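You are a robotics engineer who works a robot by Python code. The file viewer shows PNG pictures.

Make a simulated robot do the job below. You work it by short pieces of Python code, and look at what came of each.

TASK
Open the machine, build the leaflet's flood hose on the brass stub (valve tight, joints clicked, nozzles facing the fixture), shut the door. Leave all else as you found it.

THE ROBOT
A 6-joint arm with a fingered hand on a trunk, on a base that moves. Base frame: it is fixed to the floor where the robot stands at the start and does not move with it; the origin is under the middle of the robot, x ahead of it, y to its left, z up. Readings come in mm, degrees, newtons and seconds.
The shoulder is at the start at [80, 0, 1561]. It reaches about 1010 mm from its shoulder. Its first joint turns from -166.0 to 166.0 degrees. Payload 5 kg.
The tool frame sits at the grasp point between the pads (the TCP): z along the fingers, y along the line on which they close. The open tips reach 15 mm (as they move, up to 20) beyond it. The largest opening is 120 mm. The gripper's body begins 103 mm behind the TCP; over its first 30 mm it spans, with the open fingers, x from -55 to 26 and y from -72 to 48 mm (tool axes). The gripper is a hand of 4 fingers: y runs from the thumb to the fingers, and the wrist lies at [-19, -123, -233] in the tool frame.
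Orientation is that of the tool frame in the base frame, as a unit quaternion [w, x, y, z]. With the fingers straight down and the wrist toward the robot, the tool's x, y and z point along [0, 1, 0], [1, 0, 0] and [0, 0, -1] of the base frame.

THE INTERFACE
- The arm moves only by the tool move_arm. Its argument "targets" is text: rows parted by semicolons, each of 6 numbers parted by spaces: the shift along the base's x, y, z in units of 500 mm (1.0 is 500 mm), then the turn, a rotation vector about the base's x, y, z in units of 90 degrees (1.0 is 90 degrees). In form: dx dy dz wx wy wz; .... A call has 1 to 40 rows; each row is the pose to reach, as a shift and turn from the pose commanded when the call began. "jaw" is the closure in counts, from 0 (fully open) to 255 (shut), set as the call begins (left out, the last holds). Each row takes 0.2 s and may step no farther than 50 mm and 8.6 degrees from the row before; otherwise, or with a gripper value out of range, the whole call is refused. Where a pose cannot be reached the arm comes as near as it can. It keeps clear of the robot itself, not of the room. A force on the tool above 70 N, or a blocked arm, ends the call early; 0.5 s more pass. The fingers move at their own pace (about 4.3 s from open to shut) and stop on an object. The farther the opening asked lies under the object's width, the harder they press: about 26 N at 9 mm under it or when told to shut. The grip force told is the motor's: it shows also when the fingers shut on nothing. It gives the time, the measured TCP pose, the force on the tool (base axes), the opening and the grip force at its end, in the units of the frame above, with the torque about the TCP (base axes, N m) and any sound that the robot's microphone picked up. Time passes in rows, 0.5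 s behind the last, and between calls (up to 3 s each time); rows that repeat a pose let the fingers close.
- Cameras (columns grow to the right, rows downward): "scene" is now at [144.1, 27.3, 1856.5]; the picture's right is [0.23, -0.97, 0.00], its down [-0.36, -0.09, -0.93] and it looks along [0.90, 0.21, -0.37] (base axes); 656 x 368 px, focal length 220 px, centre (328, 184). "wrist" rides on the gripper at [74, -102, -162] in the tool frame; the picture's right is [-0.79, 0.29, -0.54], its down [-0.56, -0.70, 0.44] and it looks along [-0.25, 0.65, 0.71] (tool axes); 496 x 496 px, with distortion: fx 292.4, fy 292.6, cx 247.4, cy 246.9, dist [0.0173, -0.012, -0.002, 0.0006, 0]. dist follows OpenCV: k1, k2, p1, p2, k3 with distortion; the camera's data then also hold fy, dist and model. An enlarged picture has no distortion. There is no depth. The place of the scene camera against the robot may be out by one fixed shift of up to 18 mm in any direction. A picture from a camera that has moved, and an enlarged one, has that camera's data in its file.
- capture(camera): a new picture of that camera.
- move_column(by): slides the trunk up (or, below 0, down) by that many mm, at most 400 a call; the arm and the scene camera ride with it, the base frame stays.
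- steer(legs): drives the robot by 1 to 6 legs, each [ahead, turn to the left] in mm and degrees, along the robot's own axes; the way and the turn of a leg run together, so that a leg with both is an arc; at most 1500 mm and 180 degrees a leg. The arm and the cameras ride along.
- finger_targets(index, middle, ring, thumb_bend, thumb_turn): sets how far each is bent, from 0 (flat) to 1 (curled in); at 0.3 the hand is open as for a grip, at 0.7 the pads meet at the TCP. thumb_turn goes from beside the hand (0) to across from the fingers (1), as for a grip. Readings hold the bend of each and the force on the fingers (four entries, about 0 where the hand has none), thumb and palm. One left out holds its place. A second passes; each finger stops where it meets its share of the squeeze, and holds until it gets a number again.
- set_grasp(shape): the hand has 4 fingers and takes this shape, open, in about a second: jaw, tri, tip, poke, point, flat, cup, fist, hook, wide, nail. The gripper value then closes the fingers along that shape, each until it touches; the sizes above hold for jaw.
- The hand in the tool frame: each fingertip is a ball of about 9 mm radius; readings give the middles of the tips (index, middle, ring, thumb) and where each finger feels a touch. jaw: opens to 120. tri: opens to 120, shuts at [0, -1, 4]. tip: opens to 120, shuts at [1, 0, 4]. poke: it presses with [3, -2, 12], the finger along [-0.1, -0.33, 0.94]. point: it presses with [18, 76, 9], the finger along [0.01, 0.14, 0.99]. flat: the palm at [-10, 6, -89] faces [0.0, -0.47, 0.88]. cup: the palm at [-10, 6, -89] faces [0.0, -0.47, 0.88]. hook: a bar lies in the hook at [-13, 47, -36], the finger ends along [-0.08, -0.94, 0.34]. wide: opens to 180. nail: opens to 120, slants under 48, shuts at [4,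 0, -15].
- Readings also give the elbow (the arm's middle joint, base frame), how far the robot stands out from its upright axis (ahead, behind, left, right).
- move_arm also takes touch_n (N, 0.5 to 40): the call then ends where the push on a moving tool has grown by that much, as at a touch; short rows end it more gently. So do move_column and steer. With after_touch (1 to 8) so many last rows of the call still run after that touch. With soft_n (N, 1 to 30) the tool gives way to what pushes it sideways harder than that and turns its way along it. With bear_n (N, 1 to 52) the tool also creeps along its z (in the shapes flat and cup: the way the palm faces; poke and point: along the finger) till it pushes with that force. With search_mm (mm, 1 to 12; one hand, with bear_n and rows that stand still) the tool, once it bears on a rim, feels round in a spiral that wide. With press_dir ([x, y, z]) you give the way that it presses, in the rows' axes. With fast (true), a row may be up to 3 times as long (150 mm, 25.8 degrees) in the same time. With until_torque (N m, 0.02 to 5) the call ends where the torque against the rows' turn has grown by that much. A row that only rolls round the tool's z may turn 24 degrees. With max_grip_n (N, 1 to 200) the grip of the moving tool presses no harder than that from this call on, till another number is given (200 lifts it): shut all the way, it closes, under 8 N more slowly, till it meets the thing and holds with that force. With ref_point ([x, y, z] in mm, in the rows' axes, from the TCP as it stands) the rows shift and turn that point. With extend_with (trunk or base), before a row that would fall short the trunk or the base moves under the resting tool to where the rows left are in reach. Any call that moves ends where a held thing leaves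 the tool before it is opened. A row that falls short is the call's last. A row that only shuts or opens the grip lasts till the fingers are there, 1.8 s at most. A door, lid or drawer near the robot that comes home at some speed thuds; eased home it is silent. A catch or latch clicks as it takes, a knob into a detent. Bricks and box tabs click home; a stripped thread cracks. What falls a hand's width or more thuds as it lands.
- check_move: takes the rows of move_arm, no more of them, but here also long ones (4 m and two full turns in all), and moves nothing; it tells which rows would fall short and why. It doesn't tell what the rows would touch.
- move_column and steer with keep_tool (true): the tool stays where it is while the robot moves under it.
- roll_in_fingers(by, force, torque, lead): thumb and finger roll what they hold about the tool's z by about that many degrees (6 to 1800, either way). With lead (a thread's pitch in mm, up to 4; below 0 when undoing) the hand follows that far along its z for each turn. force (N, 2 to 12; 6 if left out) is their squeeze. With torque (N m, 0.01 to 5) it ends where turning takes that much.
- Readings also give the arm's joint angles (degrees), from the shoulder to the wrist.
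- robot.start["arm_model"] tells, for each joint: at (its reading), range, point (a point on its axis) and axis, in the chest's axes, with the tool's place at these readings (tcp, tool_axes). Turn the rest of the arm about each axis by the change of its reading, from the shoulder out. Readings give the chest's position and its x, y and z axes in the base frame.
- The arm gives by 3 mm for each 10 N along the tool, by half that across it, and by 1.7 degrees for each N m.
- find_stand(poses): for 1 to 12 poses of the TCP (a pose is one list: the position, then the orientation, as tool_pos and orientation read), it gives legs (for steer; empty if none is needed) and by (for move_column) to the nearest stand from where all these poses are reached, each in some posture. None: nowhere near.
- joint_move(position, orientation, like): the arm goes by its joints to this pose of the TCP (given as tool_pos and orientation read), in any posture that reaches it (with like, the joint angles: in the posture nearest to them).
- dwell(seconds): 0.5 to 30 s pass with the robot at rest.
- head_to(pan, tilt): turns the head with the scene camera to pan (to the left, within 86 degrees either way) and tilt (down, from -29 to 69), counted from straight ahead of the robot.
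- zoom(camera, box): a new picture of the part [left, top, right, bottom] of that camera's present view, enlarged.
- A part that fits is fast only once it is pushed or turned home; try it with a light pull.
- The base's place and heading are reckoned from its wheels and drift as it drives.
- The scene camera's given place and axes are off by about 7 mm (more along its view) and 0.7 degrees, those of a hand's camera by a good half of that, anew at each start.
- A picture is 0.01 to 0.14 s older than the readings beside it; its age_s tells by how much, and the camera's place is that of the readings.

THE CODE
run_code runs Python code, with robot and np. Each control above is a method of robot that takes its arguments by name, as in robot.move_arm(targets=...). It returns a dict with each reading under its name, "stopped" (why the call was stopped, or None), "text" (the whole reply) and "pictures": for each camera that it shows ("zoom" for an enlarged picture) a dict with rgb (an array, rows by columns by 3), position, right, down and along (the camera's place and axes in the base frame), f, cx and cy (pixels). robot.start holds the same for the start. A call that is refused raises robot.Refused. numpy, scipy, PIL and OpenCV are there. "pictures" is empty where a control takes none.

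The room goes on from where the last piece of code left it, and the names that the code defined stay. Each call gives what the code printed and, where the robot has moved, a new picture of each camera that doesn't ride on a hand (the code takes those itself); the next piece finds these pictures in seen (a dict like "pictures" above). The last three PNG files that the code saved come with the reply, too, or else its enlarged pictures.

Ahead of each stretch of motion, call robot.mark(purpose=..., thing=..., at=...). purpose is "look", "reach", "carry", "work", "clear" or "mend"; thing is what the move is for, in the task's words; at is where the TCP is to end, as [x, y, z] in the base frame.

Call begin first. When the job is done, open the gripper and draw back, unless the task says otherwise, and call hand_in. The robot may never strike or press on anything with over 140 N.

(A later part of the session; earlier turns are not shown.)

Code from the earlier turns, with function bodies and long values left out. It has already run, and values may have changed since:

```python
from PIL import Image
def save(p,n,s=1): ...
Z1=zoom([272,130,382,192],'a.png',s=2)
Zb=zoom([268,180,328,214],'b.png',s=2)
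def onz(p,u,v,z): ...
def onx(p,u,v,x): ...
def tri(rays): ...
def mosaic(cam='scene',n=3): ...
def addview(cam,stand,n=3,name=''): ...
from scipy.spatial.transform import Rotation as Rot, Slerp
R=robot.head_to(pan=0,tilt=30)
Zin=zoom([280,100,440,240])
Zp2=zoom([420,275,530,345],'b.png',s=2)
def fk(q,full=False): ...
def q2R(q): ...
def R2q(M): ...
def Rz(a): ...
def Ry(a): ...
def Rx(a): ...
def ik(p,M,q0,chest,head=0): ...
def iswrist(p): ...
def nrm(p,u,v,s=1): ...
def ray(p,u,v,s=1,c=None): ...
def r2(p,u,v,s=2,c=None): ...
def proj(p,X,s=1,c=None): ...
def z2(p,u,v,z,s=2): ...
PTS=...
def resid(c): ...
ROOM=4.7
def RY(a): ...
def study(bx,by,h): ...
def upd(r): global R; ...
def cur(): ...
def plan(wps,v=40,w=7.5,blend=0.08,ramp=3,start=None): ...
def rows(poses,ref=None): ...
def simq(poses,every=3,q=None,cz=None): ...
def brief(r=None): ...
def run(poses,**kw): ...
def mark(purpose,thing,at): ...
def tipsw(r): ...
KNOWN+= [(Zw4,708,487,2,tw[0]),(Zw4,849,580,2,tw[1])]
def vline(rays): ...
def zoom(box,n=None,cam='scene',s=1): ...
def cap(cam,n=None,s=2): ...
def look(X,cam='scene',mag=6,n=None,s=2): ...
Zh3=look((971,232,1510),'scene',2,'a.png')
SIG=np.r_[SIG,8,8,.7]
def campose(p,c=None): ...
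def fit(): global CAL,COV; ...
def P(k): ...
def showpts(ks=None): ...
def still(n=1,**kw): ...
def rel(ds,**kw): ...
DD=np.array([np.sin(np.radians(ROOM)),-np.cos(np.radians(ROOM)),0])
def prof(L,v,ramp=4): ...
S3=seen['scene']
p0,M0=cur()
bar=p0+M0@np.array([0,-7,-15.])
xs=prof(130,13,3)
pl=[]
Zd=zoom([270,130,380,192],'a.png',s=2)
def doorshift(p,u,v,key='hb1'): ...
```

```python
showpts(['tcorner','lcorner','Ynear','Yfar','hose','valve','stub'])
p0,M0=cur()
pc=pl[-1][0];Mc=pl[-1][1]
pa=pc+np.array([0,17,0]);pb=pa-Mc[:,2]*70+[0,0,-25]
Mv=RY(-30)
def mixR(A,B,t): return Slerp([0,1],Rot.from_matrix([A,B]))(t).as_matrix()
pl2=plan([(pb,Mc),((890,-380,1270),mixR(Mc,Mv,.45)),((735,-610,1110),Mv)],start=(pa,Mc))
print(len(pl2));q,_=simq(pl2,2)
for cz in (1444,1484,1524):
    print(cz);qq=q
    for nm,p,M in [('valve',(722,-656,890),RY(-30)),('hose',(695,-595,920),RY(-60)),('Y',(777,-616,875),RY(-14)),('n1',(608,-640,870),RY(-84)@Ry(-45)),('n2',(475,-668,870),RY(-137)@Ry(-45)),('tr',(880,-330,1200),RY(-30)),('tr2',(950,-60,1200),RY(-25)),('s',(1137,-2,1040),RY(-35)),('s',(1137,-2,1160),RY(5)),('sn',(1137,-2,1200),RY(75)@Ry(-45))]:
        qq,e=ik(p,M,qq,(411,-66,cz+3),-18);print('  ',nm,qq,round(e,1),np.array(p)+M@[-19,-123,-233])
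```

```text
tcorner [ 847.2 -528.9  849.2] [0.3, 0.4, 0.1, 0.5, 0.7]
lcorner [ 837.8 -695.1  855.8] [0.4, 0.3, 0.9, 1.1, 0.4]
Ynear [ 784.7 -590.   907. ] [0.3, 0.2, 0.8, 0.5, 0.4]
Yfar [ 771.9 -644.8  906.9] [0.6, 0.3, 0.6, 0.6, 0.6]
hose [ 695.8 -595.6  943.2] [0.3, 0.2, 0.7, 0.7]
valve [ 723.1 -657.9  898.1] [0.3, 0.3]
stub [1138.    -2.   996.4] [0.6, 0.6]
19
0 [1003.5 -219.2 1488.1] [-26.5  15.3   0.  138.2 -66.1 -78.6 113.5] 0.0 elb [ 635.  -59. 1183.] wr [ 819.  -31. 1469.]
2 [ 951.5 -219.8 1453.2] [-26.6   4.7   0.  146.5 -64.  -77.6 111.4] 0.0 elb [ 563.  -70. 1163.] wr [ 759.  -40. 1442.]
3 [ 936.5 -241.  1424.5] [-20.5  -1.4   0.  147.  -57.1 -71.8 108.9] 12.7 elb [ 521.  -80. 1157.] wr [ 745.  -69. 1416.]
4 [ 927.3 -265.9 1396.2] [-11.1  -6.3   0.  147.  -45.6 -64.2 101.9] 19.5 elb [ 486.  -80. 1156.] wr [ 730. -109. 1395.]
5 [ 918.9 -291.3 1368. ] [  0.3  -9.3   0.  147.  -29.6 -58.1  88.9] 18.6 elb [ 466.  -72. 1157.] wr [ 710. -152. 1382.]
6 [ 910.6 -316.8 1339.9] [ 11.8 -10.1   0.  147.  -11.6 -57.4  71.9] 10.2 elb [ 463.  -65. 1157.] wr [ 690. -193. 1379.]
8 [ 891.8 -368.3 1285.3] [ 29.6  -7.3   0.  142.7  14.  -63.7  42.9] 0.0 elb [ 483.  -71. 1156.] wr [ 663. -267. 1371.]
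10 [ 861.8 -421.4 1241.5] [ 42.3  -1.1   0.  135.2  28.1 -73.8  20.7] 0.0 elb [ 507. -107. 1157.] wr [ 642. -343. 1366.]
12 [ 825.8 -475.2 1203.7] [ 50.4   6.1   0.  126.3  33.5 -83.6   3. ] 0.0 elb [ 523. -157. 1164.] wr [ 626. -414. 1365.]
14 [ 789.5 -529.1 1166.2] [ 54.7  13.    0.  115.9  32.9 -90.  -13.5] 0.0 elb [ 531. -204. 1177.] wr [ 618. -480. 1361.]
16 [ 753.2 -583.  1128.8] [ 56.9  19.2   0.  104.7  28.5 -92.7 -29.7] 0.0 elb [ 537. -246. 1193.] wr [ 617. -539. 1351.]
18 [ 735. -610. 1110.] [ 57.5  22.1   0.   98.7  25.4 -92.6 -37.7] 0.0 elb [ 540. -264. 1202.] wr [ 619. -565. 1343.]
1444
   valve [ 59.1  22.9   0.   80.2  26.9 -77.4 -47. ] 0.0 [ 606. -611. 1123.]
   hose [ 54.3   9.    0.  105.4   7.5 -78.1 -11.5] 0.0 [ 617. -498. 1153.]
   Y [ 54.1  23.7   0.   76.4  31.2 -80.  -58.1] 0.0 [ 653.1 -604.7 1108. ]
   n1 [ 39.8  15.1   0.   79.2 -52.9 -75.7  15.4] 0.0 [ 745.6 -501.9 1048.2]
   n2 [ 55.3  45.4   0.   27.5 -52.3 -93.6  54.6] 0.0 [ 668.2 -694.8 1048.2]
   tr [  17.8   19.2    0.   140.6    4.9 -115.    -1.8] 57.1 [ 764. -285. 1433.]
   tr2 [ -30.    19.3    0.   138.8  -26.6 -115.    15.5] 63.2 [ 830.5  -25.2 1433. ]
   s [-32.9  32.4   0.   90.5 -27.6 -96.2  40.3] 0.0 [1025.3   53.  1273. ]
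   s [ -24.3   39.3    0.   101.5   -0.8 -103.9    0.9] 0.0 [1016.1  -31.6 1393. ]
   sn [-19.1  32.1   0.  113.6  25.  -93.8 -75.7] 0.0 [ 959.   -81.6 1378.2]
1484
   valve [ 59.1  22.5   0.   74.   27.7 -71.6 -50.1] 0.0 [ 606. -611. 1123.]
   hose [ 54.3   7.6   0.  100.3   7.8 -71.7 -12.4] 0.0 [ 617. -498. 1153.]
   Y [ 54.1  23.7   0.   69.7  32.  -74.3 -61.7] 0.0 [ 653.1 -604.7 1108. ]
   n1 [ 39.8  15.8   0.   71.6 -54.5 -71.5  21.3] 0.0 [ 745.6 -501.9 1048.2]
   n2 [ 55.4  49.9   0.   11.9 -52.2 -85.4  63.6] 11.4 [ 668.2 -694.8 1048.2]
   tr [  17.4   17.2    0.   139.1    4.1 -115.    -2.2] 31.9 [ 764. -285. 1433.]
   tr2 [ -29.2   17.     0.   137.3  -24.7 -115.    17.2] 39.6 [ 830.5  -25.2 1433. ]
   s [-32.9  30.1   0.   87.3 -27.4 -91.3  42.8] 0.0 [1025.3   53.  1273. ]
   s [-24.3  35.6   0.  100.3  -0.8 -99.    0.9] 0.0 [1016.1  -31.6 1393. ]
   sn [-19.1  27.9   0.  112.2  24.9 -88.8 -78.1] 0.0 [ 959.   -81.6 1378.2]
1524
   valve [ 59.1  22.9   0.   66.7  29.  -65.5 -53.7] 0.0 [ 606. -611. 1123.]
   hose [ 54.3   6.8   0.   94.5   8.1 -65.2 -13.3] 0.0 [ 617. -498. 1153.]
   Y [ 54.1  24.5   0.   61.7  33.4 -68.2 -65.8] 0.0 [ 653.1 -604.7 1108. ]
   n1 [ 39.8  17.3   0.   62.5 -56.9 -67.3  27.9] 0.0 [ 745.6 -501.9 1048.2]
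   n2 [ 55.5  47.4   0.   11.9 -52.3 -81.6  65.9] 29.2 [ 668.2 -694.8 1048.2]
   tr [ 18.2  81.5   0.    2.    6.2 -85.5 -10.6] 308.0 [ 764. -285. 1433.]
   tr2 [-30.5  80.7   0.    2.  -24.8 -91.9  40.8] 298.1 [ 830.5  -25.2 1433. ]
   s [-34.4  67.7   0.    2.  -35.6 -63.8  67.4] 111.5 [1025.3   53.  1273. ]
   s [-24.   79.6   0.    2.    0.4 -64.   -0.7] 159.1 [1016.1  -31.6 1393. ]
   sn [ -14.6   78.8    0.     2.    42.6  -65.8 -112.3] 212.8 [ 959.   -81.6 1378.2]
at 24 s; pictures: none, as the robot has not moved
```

```python
pb=pa-Mc[:,2]*66+[0,0,-25]
wps=[(pb,Mc),((925,-330,1250),mixR(Mc,Mv,.3)),((735,-610,1120),Mv)]
pl2=plan(wps,start=(pa,Mc),blend=.04)
print(len(pl2));q,_=simq(pl2,1)
print(robot.check_move(targets=rows(pl2,ref=(pc,Mc)))['text'])
```

```text
21
0 [1003.8 -218.7 1488.3] [-26.6  15.4   0.  138.1 -66.3 -78.6 113.7] 0.0 elb [ 636.  -59. 1183.] wr [ 820.  -30. 1469.]
1 [ 981.4 -212.6 1477.8] [-28.3  11.8   0.  141.1 -67.8 -79.1 114.3] 0.0 elb [ 611.  -59. 1174.] wr [ 797.  -24. 1459.]
2 [ 955.  -214.3 1451.8] [-28.2   5.    0.  144.9 -66.7 -77.8 114.7] 0.0 elb [ 565.  -68. 1163.] wr [ 766.  -31. 1437.]
3 [ 946.4 -231.1 1418.7] [-23.3  -1.2   0.  146.1 -60.6 -73.  113.4] 0.0 elb [ 522.  -78. 1157.] wr [ 748.  -56. 1413.]
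4 [ 942.  -250.2 1385.9] [-16.8  -6.3   0.  145.9 -53.2 -66.8 110.6] 0.0 elb [ 486.  -81. 1156.] wr [ 736.  -85. 1390.]
5 [ 937.9 -269.5 1353.2] [ -9.7 -10.4   0.  144.7 -45.1 -59.8 105.9] 0.0 elb [ 457.  -76. 1158.] wr [ 725. -114. 1367.]
6 [ 933.8 -288.7 1320.4] [ -2.2 -13.3   0.  142.7 -36.  -52.9  98.5] 0.0 elb [ 438.  -66. 1160.] wr [ 715. -143. 1346.]
7 [ 929.3 -308.3 1287.8] [  5.4 -15.    0.  140.  -25.1 -46.9  88. ] 0.0 elb [ 429.  -54. 1162.] wr [ 706. -172. 1325.]
8 [ 921.5 -330.6 1257.9] [ 13.9 -15.4   0.  137.4 -10.4 -43.7  71.8] 0.0 elb [ 432.  -44. 1162.] wr [ 694. -206. 1310.]
9 [ 906.9 -356.3 1238.6] [ 23.6 -14.    0.  136.1   6.7 -46.6  51.7] 0.0 elb [ 446.  -41. 1161.] wr [ 678. -245. 1309.]
10 [ 889.9 -381.7 1226. ] [ 32.1 -11.2   0.  134.9  18.9 -53.5  35.9] 0.0 elb [ 466.  -50. 1158.] wr [ 662. -282. 1315.]
11 [ 872.7 -407.  1214.2] [ 39.   -7.5   0.  132.9  26.6 -61.3  24.1] 0.0 elb [ 484.  -69. 1156.] wr [ 648. -319. 1322.]
12 [ 855.5 -432.4 1202.5] [ 44.3  -3.4   0.  130.2  31.1 -68.7  14.8] 0.0 elb [ 499.  -94. 1156.] wr [ 637. -355. 1329.]
13 [ 838.3 -457.8 1190.7] [ 48.4   0.8   0.  126.8  33.5 -75.2   6.8] 0.0 elb [ 510. -122. 1159.] wr [ 628. -389. 1336.]
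14 [ 821.1 -483.1 1178.9] [ 51.4   5.    0.  123.   34.5 -80.7  -0.7] 0.0 elb [ 518. -150. 1163.] wr [ 622. -423. 1342.]
15 [ 803.9 -508.5 1167.1] [ 53.6   9.    0.  118.8  34.2 -85.2  -7.9] 0.0 elb [ 525. -177. 1169.] wr [ 618. -454. 1347.]
16 [ 786.6 -533.9 1155.3] [ 55.2  12.8   0.  114.3  33.1 -88.8 -15.1] 0.0 elb [ 529. -203. 1177.] wr [ 616. -485. 1351.]
17 [ 769.4 -559.3 1143.6] [ 56.3  16.3   0.  109.6  31.1 -91.4 -22.4] 0.0 elb [ 534. -227. 1185.] wr [ 615. -513. 1353.]
18 [ 752.2 -584.6 1131.8] [ 57.   19.6   0.  104.7  28.5 -93.2 -29.7] 0.0 elb [ 537. -248. 1195.] wr [ 616. -540. 1354.]
19 [ 740.7 -601.5 1123.9] [ 57.4  21.7   0.  101.3  26.5 -93.8 -34.6] 0.0 elb [ 540. -261. 1201.] wr [ 618. -557. 1354.]
20 [ 735. -610. 1120.] [ 57.5  22.7   0.   99.6  25.4 -93.9 -37.1] 0.0 elb [ 541. -267. 1204.] wr [ 619. -565. 1353.]
every row is in reach
fingertips at the last pose, as now bent (base frame): [[731.0, -608.0, 1121.0], [723.0, -628.0, 1121.0], [714.0, -647.0, 1122.0], [710.0, -603.0, 1119.0]]
at 24 s; pictures: scene
```

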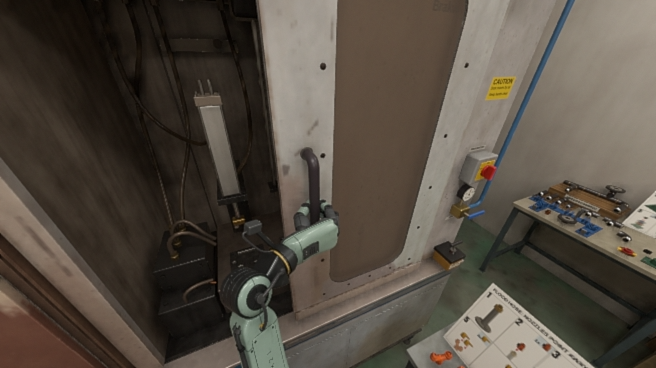

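```python
print('leaflet top',tri([r2(Z1,277,55),r2(S3,986,564)]))
mark('clear','door handle',pb)
rel([np.array([0,y,0]) for y in (3,7,11,14,16,17,17)],jaw=110)
Zr=look(cur()[0],'scene',4,'a.png',s=1.5)
```

```text
leaflet top (array([ 849.1, -843.9, 1118.8]), [2.5, 2.5])
t 26.0 pos [1009.0, -227.1, 1494.5] yaw -107.7 z [ 54.6 -17.5  -0.1] | stopped: None
   ft_force: [-0.4, -0.6, 0.3] | ft_torque: [-0.01, 0.02, -0.03] | grip_width: 69.6 | gripper_force: 0.0 | bend: [0.47, 0.47, 0.47, 0.48, 1.0] | finger forces: [0.1, 0.0, 0.0, 0.1, 0.0, 0.0] | fingertips: [[7.7, 43.6, 3.9], [-13.4, 42.9, 4.7], [-34.3, 43.1, 1.4], [0.4, -48.7, 3.3]] | joint angles: [-26.6, 17.1, 0.0, 137.0, -65.7, -78.5, 113.3] | joints allow a turn about the tool's z of: [50.0, -80.0] | robot x, y, heading: [408.0, -67.8, -17.8] | chest position: [411.8, -65.5, 1563.9]
at 26 s; pictures: scene, a.png
```

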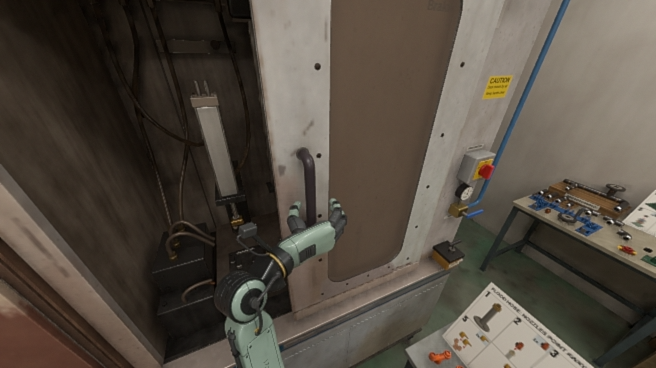

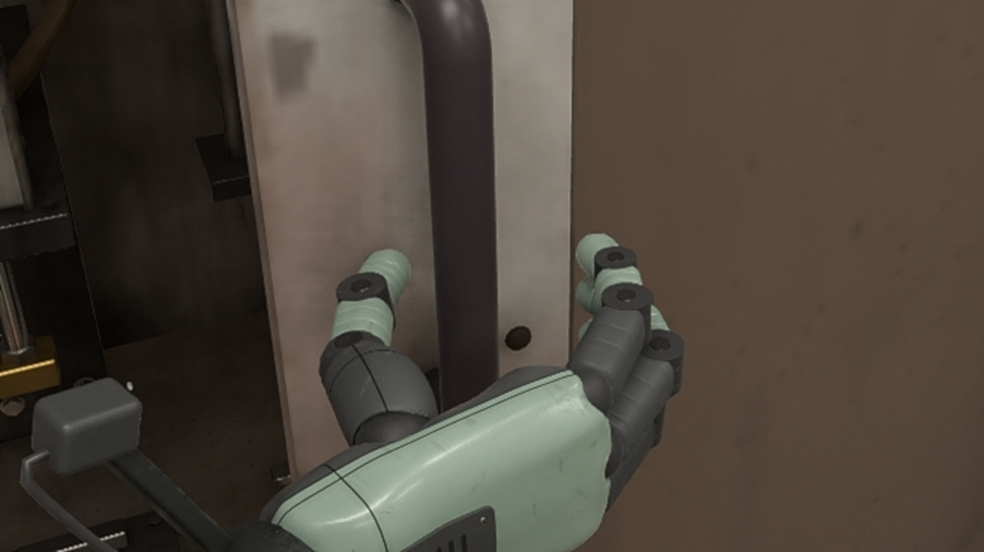

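```python
H_OPEN=cur()
pl2=plan(wps,blend=.04);print(simq(pl2,0))
mark('reach','valve',(735,-610,1020))
run(pl2)
if not R['stopped']:
    r=upd(robot.move_column(by=-100));brief()
    r=upd(robot.set_grasp(shape='tip'));brief()
    r=upd(robot.head_to(pan=-14,tilt=50))
cap('scene','a.png');cap('wrist','b.png')
```

```text
(array([ 56.8,  21.7,   0. , 101.2,  25. , -94.3, -36.2]), 4.443433168139985e-12)
t 30.7 pos [733.9, -608.9, 1121.0] yaw -29.8 z [ -0.1  -0.1 -57.3] | stopped: None
   ft_force: [0.1, -0.1, -0.4] | ft_torque: [-0.01, -0.05, 0.0] | grip_width: 67.5 | gripper_force: 0.0 | bend: [0.47, 0.47, 0.47, 0.48, 1.0] | finger forces: [0.1, 0.0, 0.1, 0.0, 0.0, 0.0] | fingertips: [[7.7, 43.6, 3.9], [-13.9, 43.2, 4.1], [-34.3, 43.1, 1.4], [1.0, -43.9, 2.8]] | joint angles: [56.7, 21.7, 0.0, 101.5, 25.2, -94.6, -36.3] | joints allow a turn about the tool's z of: [110.0, -50.0] | robot x, y, heading: [408.0, -67.8, -17.8] | chest position: [412.0, -65.9, 1563.9]
t 32.4 pos [733.8, -610.1, 1022.6] yaw -29.9 z [  0.1  -0.1 -57.3] | stopped: None
   ft_force: [0.5, -0.4, -0.3] | ft_torque: [0.0, 0.02, 0.01] | grip_width: 67.5 | gripper_force: 0.2 | bend: [0.47, 0.47, 0.47, 0.48, 1.0] | finger forces: [0.0, 0.0, 0.1, 0.1, 0.0, 0.0] | fingertips: [[7.7, 43.6, 3.9], [-13.9, 43.2, 4.1], [-34.3, 43.1, 1.4], [1.0, -43.9, 2.8]] | joint angles: [56.7, 21.8, 0.0, 101.6, 25.2, -94.6, -36.1] | robot x, y, heading: [408.0, -67.8, -17.8] | chest position: [412.8, -65.9, 1463.3]
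t 33.3 pos [733.6, -609.5, 1022.4] yaw -29.9 z [  0.1  -0.1 -57.3] | stopped: None
   ft_force: [-0.1, 0.1, 0.0] | ft_torque: [0.06, -0.01, -0.01] | grip_width: 108.6 | gripper_force: 0.0 | bend: [0.31, 0.92, 0.92, 0.33, 0.97] | finger forces: [0.1, 0.0, 0.0, 0.0, 0.1, 0.0] | fingertips: [[-0.2, 67.7, 2.1], [-12.6, -3.7, -55.3], [-33.2, -8.9, -59.2], [0.0, -69.6, 2.9]] | joint angles: [56.7, 21.7, 0.0, 101.6, 25.2, -94.6, -36.2] | robot x, y, heading: [408.0, -67.8, -17.8] | chest position: [412.8, -65.9, 1463.4]
at 35 s; pictures: scene, a.png, b.png
```

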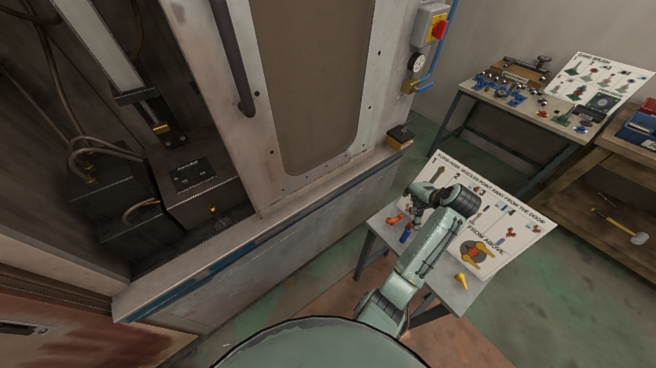

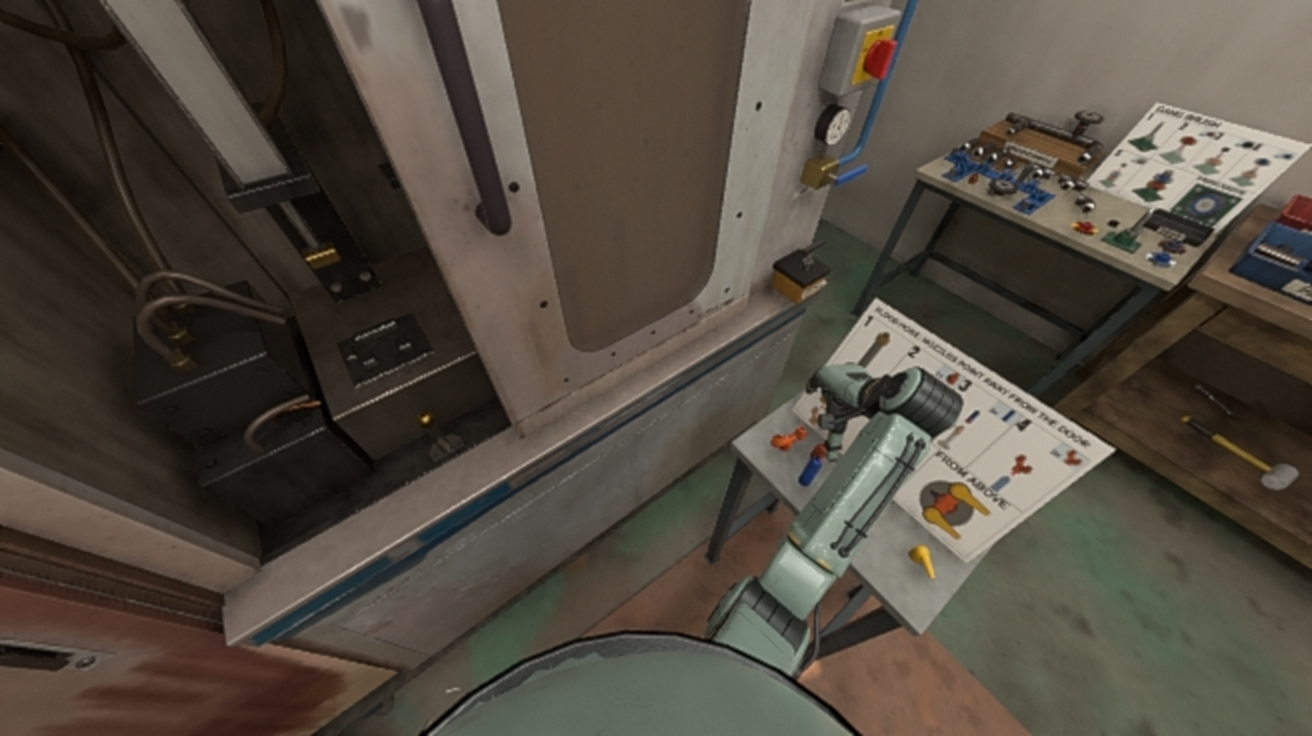

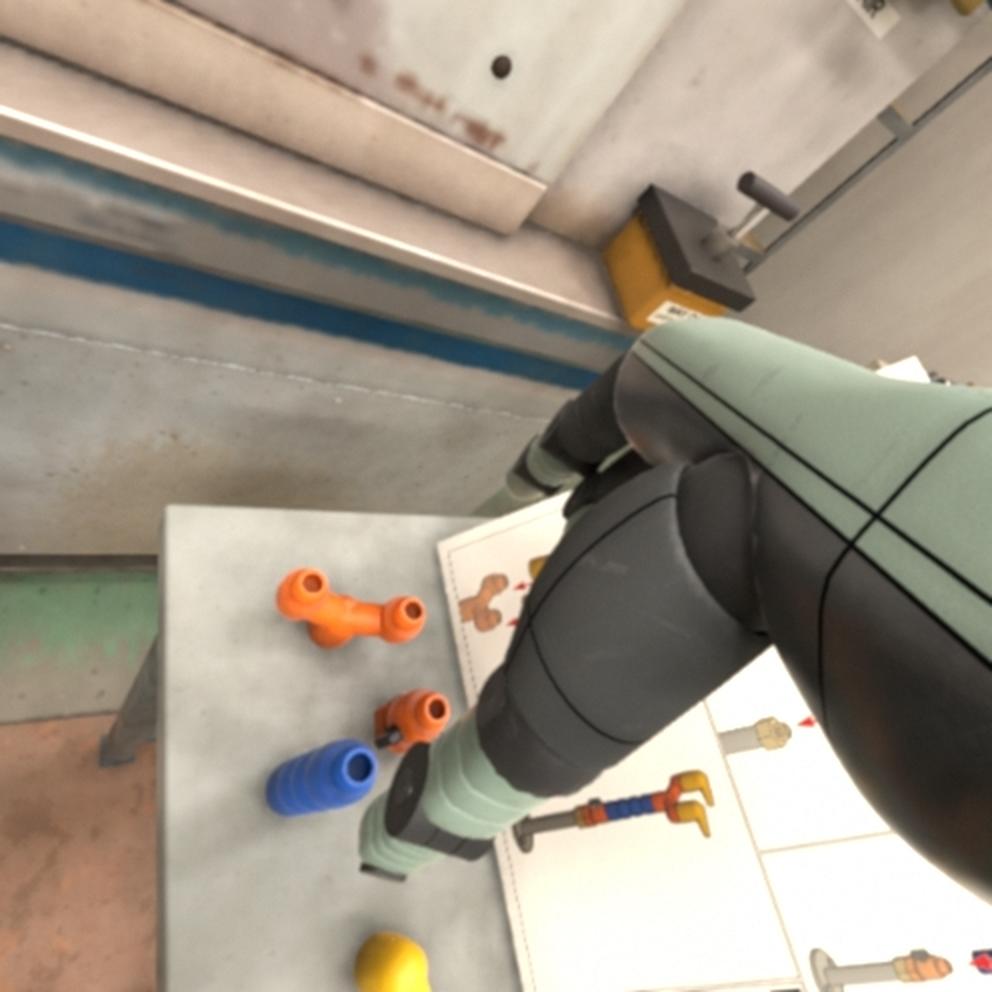

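```python
S4=cap('scene');W4=cap('wrist')
Zw8=zoom([120,275,245,400],'a.png','wrist',2)
Zp4=zoom([355,200,465,262],'b.png',s=2)
Zs1=zoom([160,180,270,242])
def gam(p,g=.55): return (255*(p['rgb']/255.)**g).astype(np.uint8)
save(gam(Zs1),'c.png',2)
Zw9=zoom([70,235,235,400],None,'wrist');Zn2a=zoom([410,250,520,312]);Zm=zoom([50,60,300,300])
```

```text
at 35 s; pictures: a.png, b.png, c.png
```

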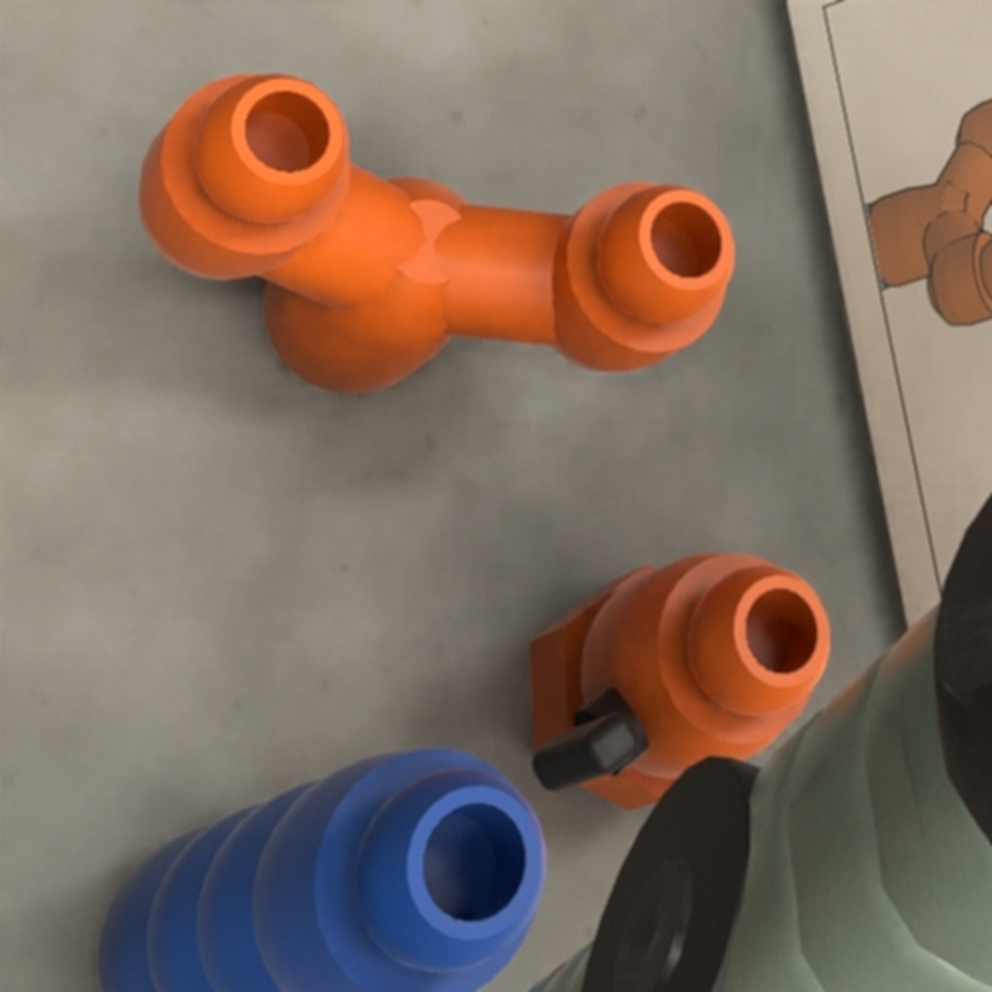

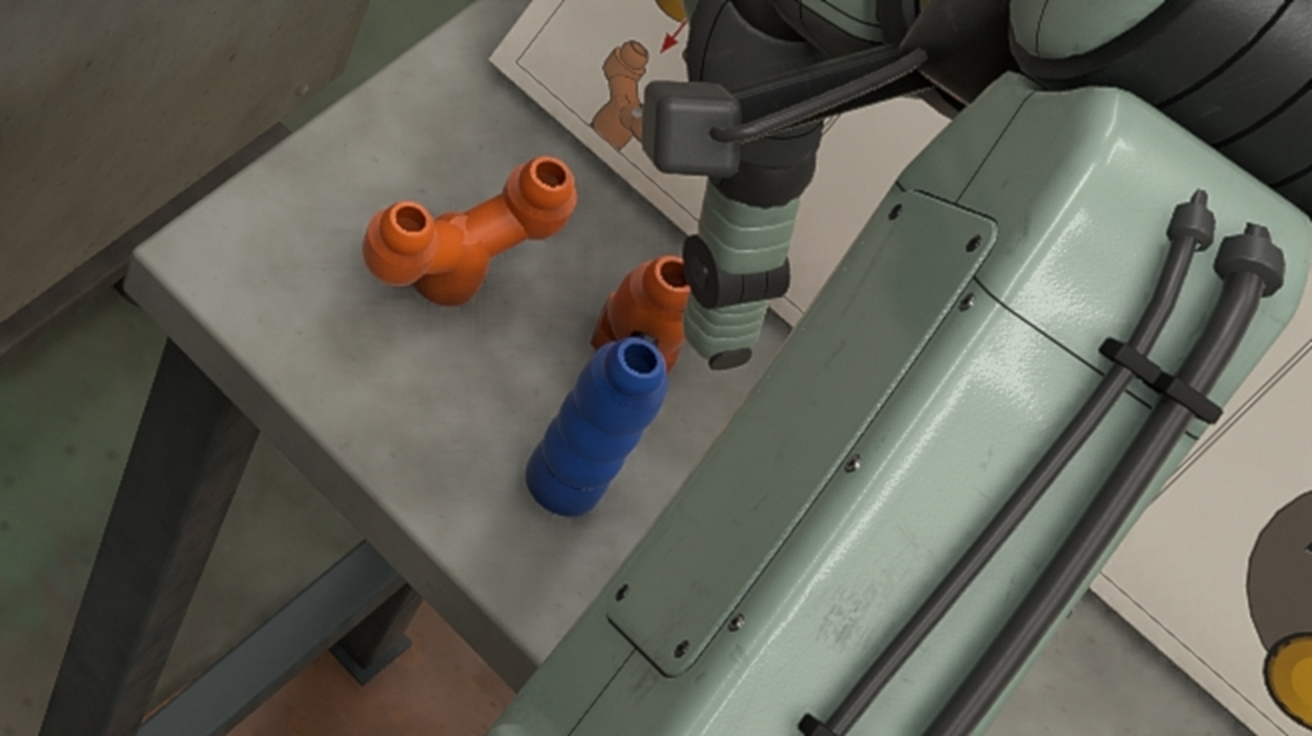

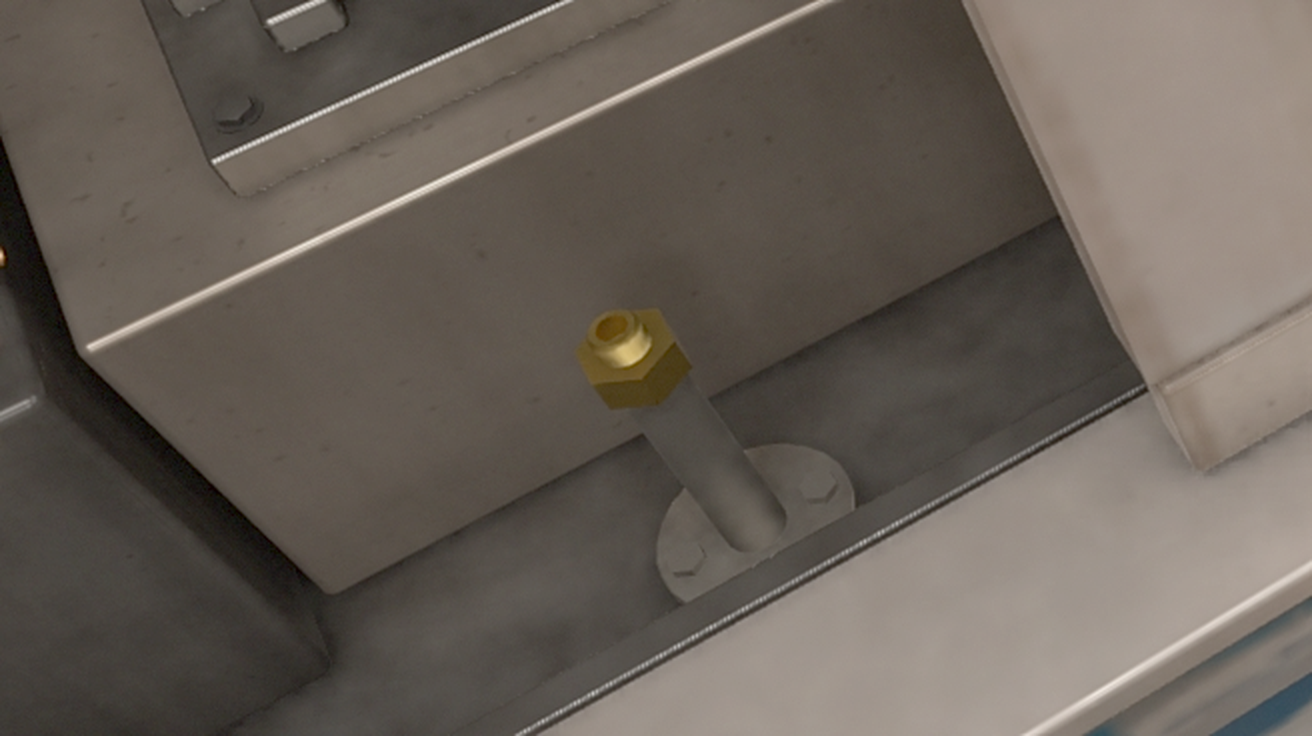

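```python
PTS['Ynear']+=[(Zw8,287,131,2),(Zp4,410,218,2)];PTS['Yfar']+=[(Zw8,686,240,2),(Zp4,549,174,2)]
PTS['hose']+=[(Zw8,474,862,2),(Zp4,639,357,2)];PTS['valve']+=[(Zw8,782,631,2),(Zp4,676,274,2)]
PTS['tcorner']+=[(Zp4,133,252,2),(W4,166,505,2)];PTS['lcorner']+=[(Zp4,489,59,2),(W4,437,543,2)]
PTS['fixL']=[(Zin,364,585,2),(Zh3,870,507,2),(Zs1,88,349,2)]
WT={'stub':4,'foot':3,'tcorner':2,'fixL':2,'clampL':1.5}
def wtri(rays):
    X,_=tri(rays);A=np.zeros((3,3));b=np.zeros(3);ws=[]
    for o,d in rays:
        w=1/(0.3**2+(0.0009*np.linalg.norm(X-o))**2);M=(np.eye(3)-np.outer(d,d))*w;A+=M;b+=M@o;ws.append(w**.5)
    return np.linalg.solve(A,b),ws
EXTRA=[]
def resid(c):
    out=[c/SIG];XX={}
    for k,obs in PTS.items():
        rays=[ray(*o,c=c) for o in obs];X,ws=wtri(rays);XX[k]=X
        for (o,d),w in zip(rays,ws): out.append(np.cross(X-o,d)*w/WT.get(k,1))
    for p,u,v,s,X in KNOWN:
        o,d=ray(p,u,v,s,c);out.append(np.cross(X-o,d)/1.2)
    for f in EXTRA: out.append(np.atleast_1d(f(c,XX)))
    return np.concatenate(out)
def P(k): return wtri([ray(*o) for o in PTS[k]])[0]
def showpts(ks=None):
    for k in (ks or PTS):
        X=P(k);print(k,X,[round(float(np.linalg.norm(np.cross(X-o,d))),1) for o,d in [ray(*o) for o in PTS[k]]])
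fit();showpts()
from PIL import ImageDraw
def circ(c,r,M=np.eye(3),n=48):
    a=np.linspace(0,2*np.pi,n);return np.array(c,float)+np.c_[r*np.cos(a),r*np.sin(a),0*a]@M.T
def overlay(p,curves,n,s=2,g=None,pts=()):
    im=Image.fromarray(p['rgb'] if g is None else gam(p,g));im=im.resize((int(im.width*s),int(im.height*s)),Image.LANCZOS);d=ImageDraw.Draw(im)
    for c in curves: d.line([tuple(x) for x in proj(p,np.array(c),s)],fill=(0,255,0),width=1)
    for X in pts:
        u,v=proj(p,np.array(X),s)[0];d.line([u-6,v,u+6,v],fill=(255,0,255));d.line([u,v-6,u,v+6],fill=(255,0,255))
    im.save(n)
def ball(p,X,r):
    o,_=campose(p);z=(X-o)/np.linalg.norm(X-o);x=np.cross(z,[0.1,0.2,1]);x/=np.linalg.norm(x);return circ(X,r,np.array([x,np.cross(z,x),z]).T)
V=P('valve');Hs=P('hose');Yn=P('Ynear');Yf=P('Yfar')
cs=[circ(V,4.5),circ(V-[0,0,6],8.5),circ(V-[0,0,11],11.5),circ(V-[0,0,24],14),circ(V-[0,0,50],14),circ(Hs,4.5),circ(Hs-[0,0,11],11.5),circ(Hs-[0,0,94],12.5),circ(Yn,4.5),circ(Yf,4.5),circ((Yn+Yf)/2-[0,0,58],12.5)]
overlay(Zw8,cs,'a.png');overlay(Zb,cs,'b.png');overlay(Zp4,cs+[ball(Zp4,x,9) for x in tipsw(R)],'c.png')
```

```text
CAL [-0.79, 0.73, -0.11, -1.3, 2.04, 5.14, 10.22, 4.8, 0.43, -0.04, 0.1, -0.12, 4.74, -0.02, 2.81, 1.41, -2.9, 0.27] 17.5
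sd  [0.07, 0.09, 0.05, 1.84, 2.02, 1.63, 1.13, 1.6, 2.48, 0.05, 0.07, 0.06, 0.94, 0.85, 1.83, 0.77, 0.98, 0.06]
foot [1008.9  241.6 1402.6] [0.3, 0.6, 0.8, 0.2]
tcorner [ 846.5 -529.2  850.7] [0.4, 0.4, 0.4, 0.4, 0.8, 0.2, 0.1]
lcorner [ 837.4 -695.1  857.5] [0.4, 0.5, 0.7, 0.8, 0.6, 0.7, 0.3]
Ynear [ 784.6 -591.5  907.7] [0.3, 0.7, 0.7, 0.5, 0.1, 0.1, 0.5]
Yfar [ 771.9 -645.7  908. ] [0.6, 0.4, 0.3, 0.3, 0.4, 0.0, 0.1]
hose [ 696.2 -597.8  943.6] [0.4, 0.6, 0.6, 0.5, 0.1, 0.4]
valve [ 721.6 -657.9  902. ] [0.6, 0.9, 0.1, 0.7]
b1 [1051.3 -221.1 1230.2] [0.4, 0.4, 0.0]
b2 [1049.7 -223.  1041.7] [0.5, 0.4, 0.2]
b3 [1041.8 -118.6 1034.1] [0.5, 0.4, 0.4]
b4 [1031.4  -14.8 1035.5] [0.6, 0.5, 0.1]
b5 [1022.    84.3 1036.1] [0.1, 0.1, 0.1]
b6 [1017.2  192.2 1032.6] [0.1, 0.1]
stub [1137.5   -2.3  996.5] [0.6, 0.4]
clampL [1309.2   33.1 1263.4] [0.6, 0.8, 0.2]
fixL [1202.9  131.  1020.6] [0.8, 0.4, 0.7]
hb1 [1015.1  199.2 1614.2] [2.4, 0.7, 0.8, 0.3, 1.0]
hb2 [1013.7  198.5 1421.7] [1.3, 0.6, 0.7, 0.3]
rb1 [1049.8 -221.3 1614.2] [0.6, 0.5]
rb2 [1049.8 -221.1 1422.4] [0.1, 0.5, 0.2]
at 35 s; pictures: a.png, b.png, c.png
```

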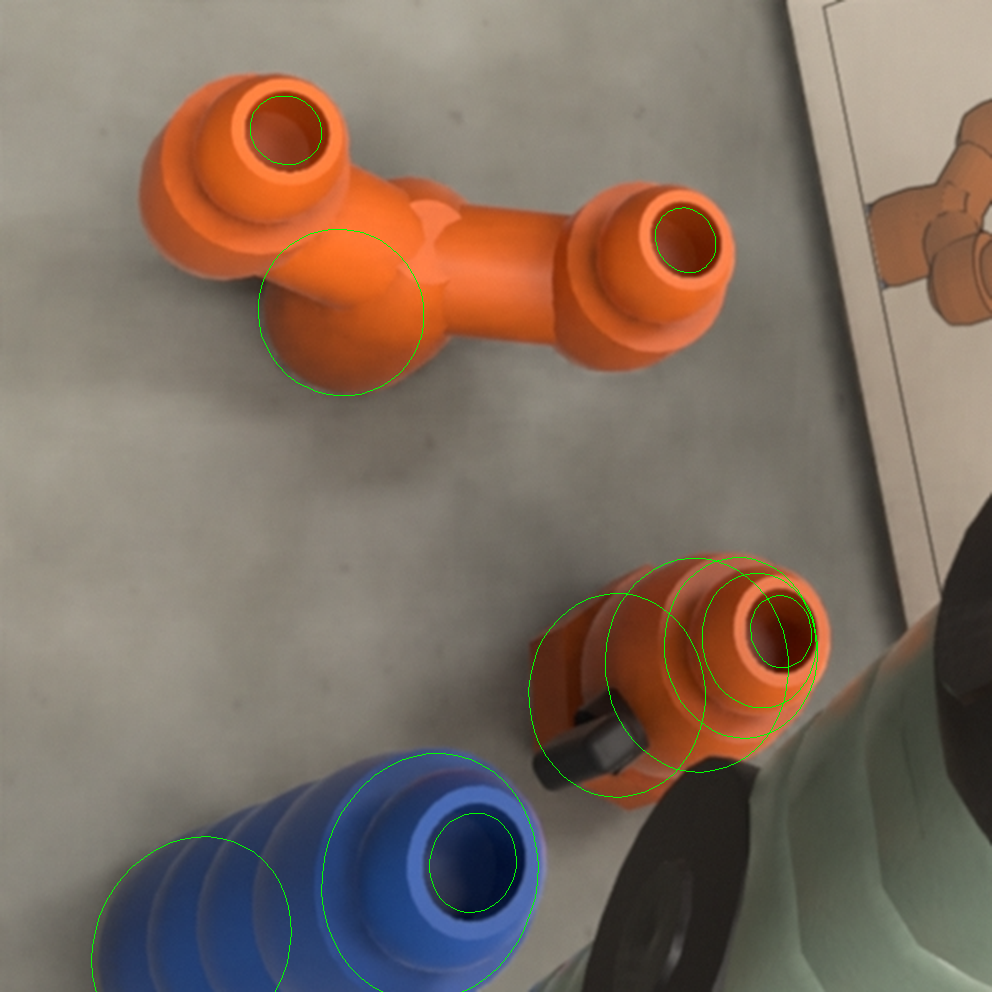

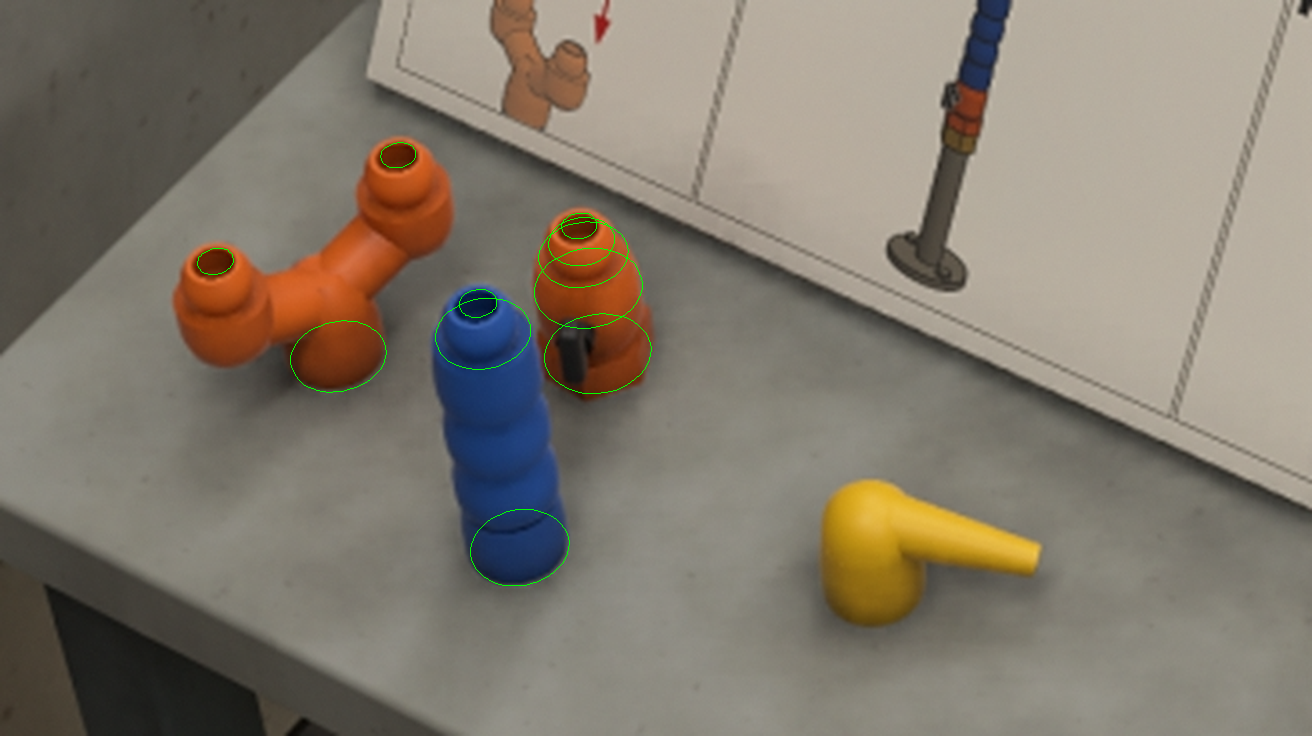

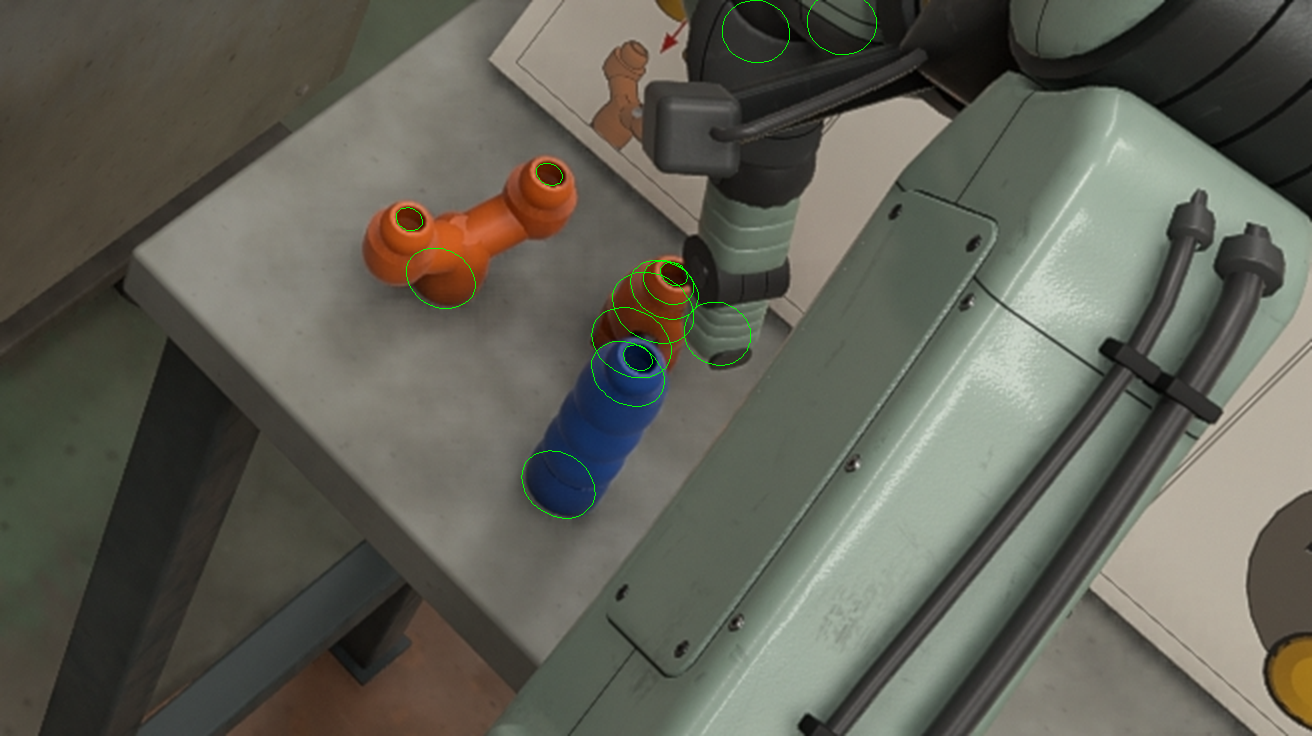

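```python
KNOWN.append((Zp4,723,331,2,tipsw(R)[3]));fit()
V=P('valve');lev=wtri([r2(Zw8,617,742),r2(Zb,574,326),r2(Zp2,622,320)])[0];print('V',V,'lever top',lev-V,np.degrees(np.arctan2(*(lev-V)[1::-1])))
def jw(mm): return int(round(255*(1-mm/120)))
Mv=RY(-113)
pl=plan([((V[0]+2,V[1]+8,965),RY(-100)),((V[0],V[1],930),Mv)],v=14,w=7);print(len(pl));simq(pl,4)
mark('reach','valve',(V[0],V[1],882))
run(pl,jaw=jw(50))
Zw10=look(V,'wrist',2.5,None);Zp5=look(V,'scene',6,None)
overlay(Zw10,[ball(Zw10,x,9) for x in tipsw(R)]+[circ(V,5.2)],'a.png');overlay(Zp5,[ball(Zp5,x,9) for x in tipsw(R)]+[circ(V,5.2)],'b.png')
```

```text
CAL [-0.78, 0.74, -0.1, -1.36, 2.06, 5.02, 10.3, 5.13, 0.21, -0.04, 0.12, -0.11, 4.47, -0.0, 2.88, 1.52, -3.06, 0.28] 18.3
sd  [0.07, 0.09, 0.05, 1.83, 1.99, 1.6, 1.11, 1.58, 2.41, 0.05, 0.07, 0.06, 0.92, 0.82, 1.81, 0.76, 0.98, 0.06]
V [ 721.6 -657.6  902. ] lever top [ -9.6  15.6 -18.4] 121.66057017998472
15
0 [ 733.3 -610.8 1020.5] [ 56.8  21.2   0.  102.2  24.  -93.9 -34.4] 0.0 elb [ 537. -267. 1098.] wr [ 619. -561. 1253.]
4 [ 729.8 -624.6 1000.7] [ 52.7  17.6   0.  104.2   8.5 -85.6 -12. ] 0.0 elb [ 542. -241. 1088.] wr [ 646. -533. 1234.]
8 [ 726.1 -639.8  979. ] [ 46.9  17.1   0.  100.9 -10.9 -82.5  16. ] 0.0 elb [ 556. -232. 1086.] wr [ 691. -520. 1212.]
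12 [ 722.4 -654.6  942.9] [ 42.3  20.1   0.   90.1 -26.7 -84.1  44.5] 0.0 elb [ 577. -244. 1095.] wr [ 742. -532. 1176.]
14 [ 721.6 -657.6  930. ] [ 41.7  21.    0.   86.4 -29.1 -84.2  50.4] 0.0 elb [ 581. -248. 1098.] wr [ 752. -537. 1163.]
t 38.2 pos [722.8, -657.1, 928.0] yaw -113.1 z [  0.1   0.1 -57.3] | stopped: None
   ft_force: [0.2, -0.3, 0.5] | ft_torque: [0.01, -0.01, 0.0] | grip_width: 50.5 | gripper_force: 0.1 | bend: [0.53, 0.93, 0.95, 0.53, 1.0] | finger forces: [0.0, 0.0, 0.0, 0.0, 0.1, 0.0] | fingertips: [[0.1, 33.6, 5.1], [-10.9, -3.8, -56.0], [-32.6, -8.4, -65.5], [0.1, -36.1, 2.8]] | joint angles: [41.3, 21.1, 0.0, 86.2, -29.1, -84.0, 50.7] | joints allow a turn about the tool's z of: [80.0, -150.0] | robot x, y, heading: [408.0, -67.8, -17.8] | chest position: [412.9, -65.9, 1463.4]
at 38 s; pictures: scene, a.png, b.png
```

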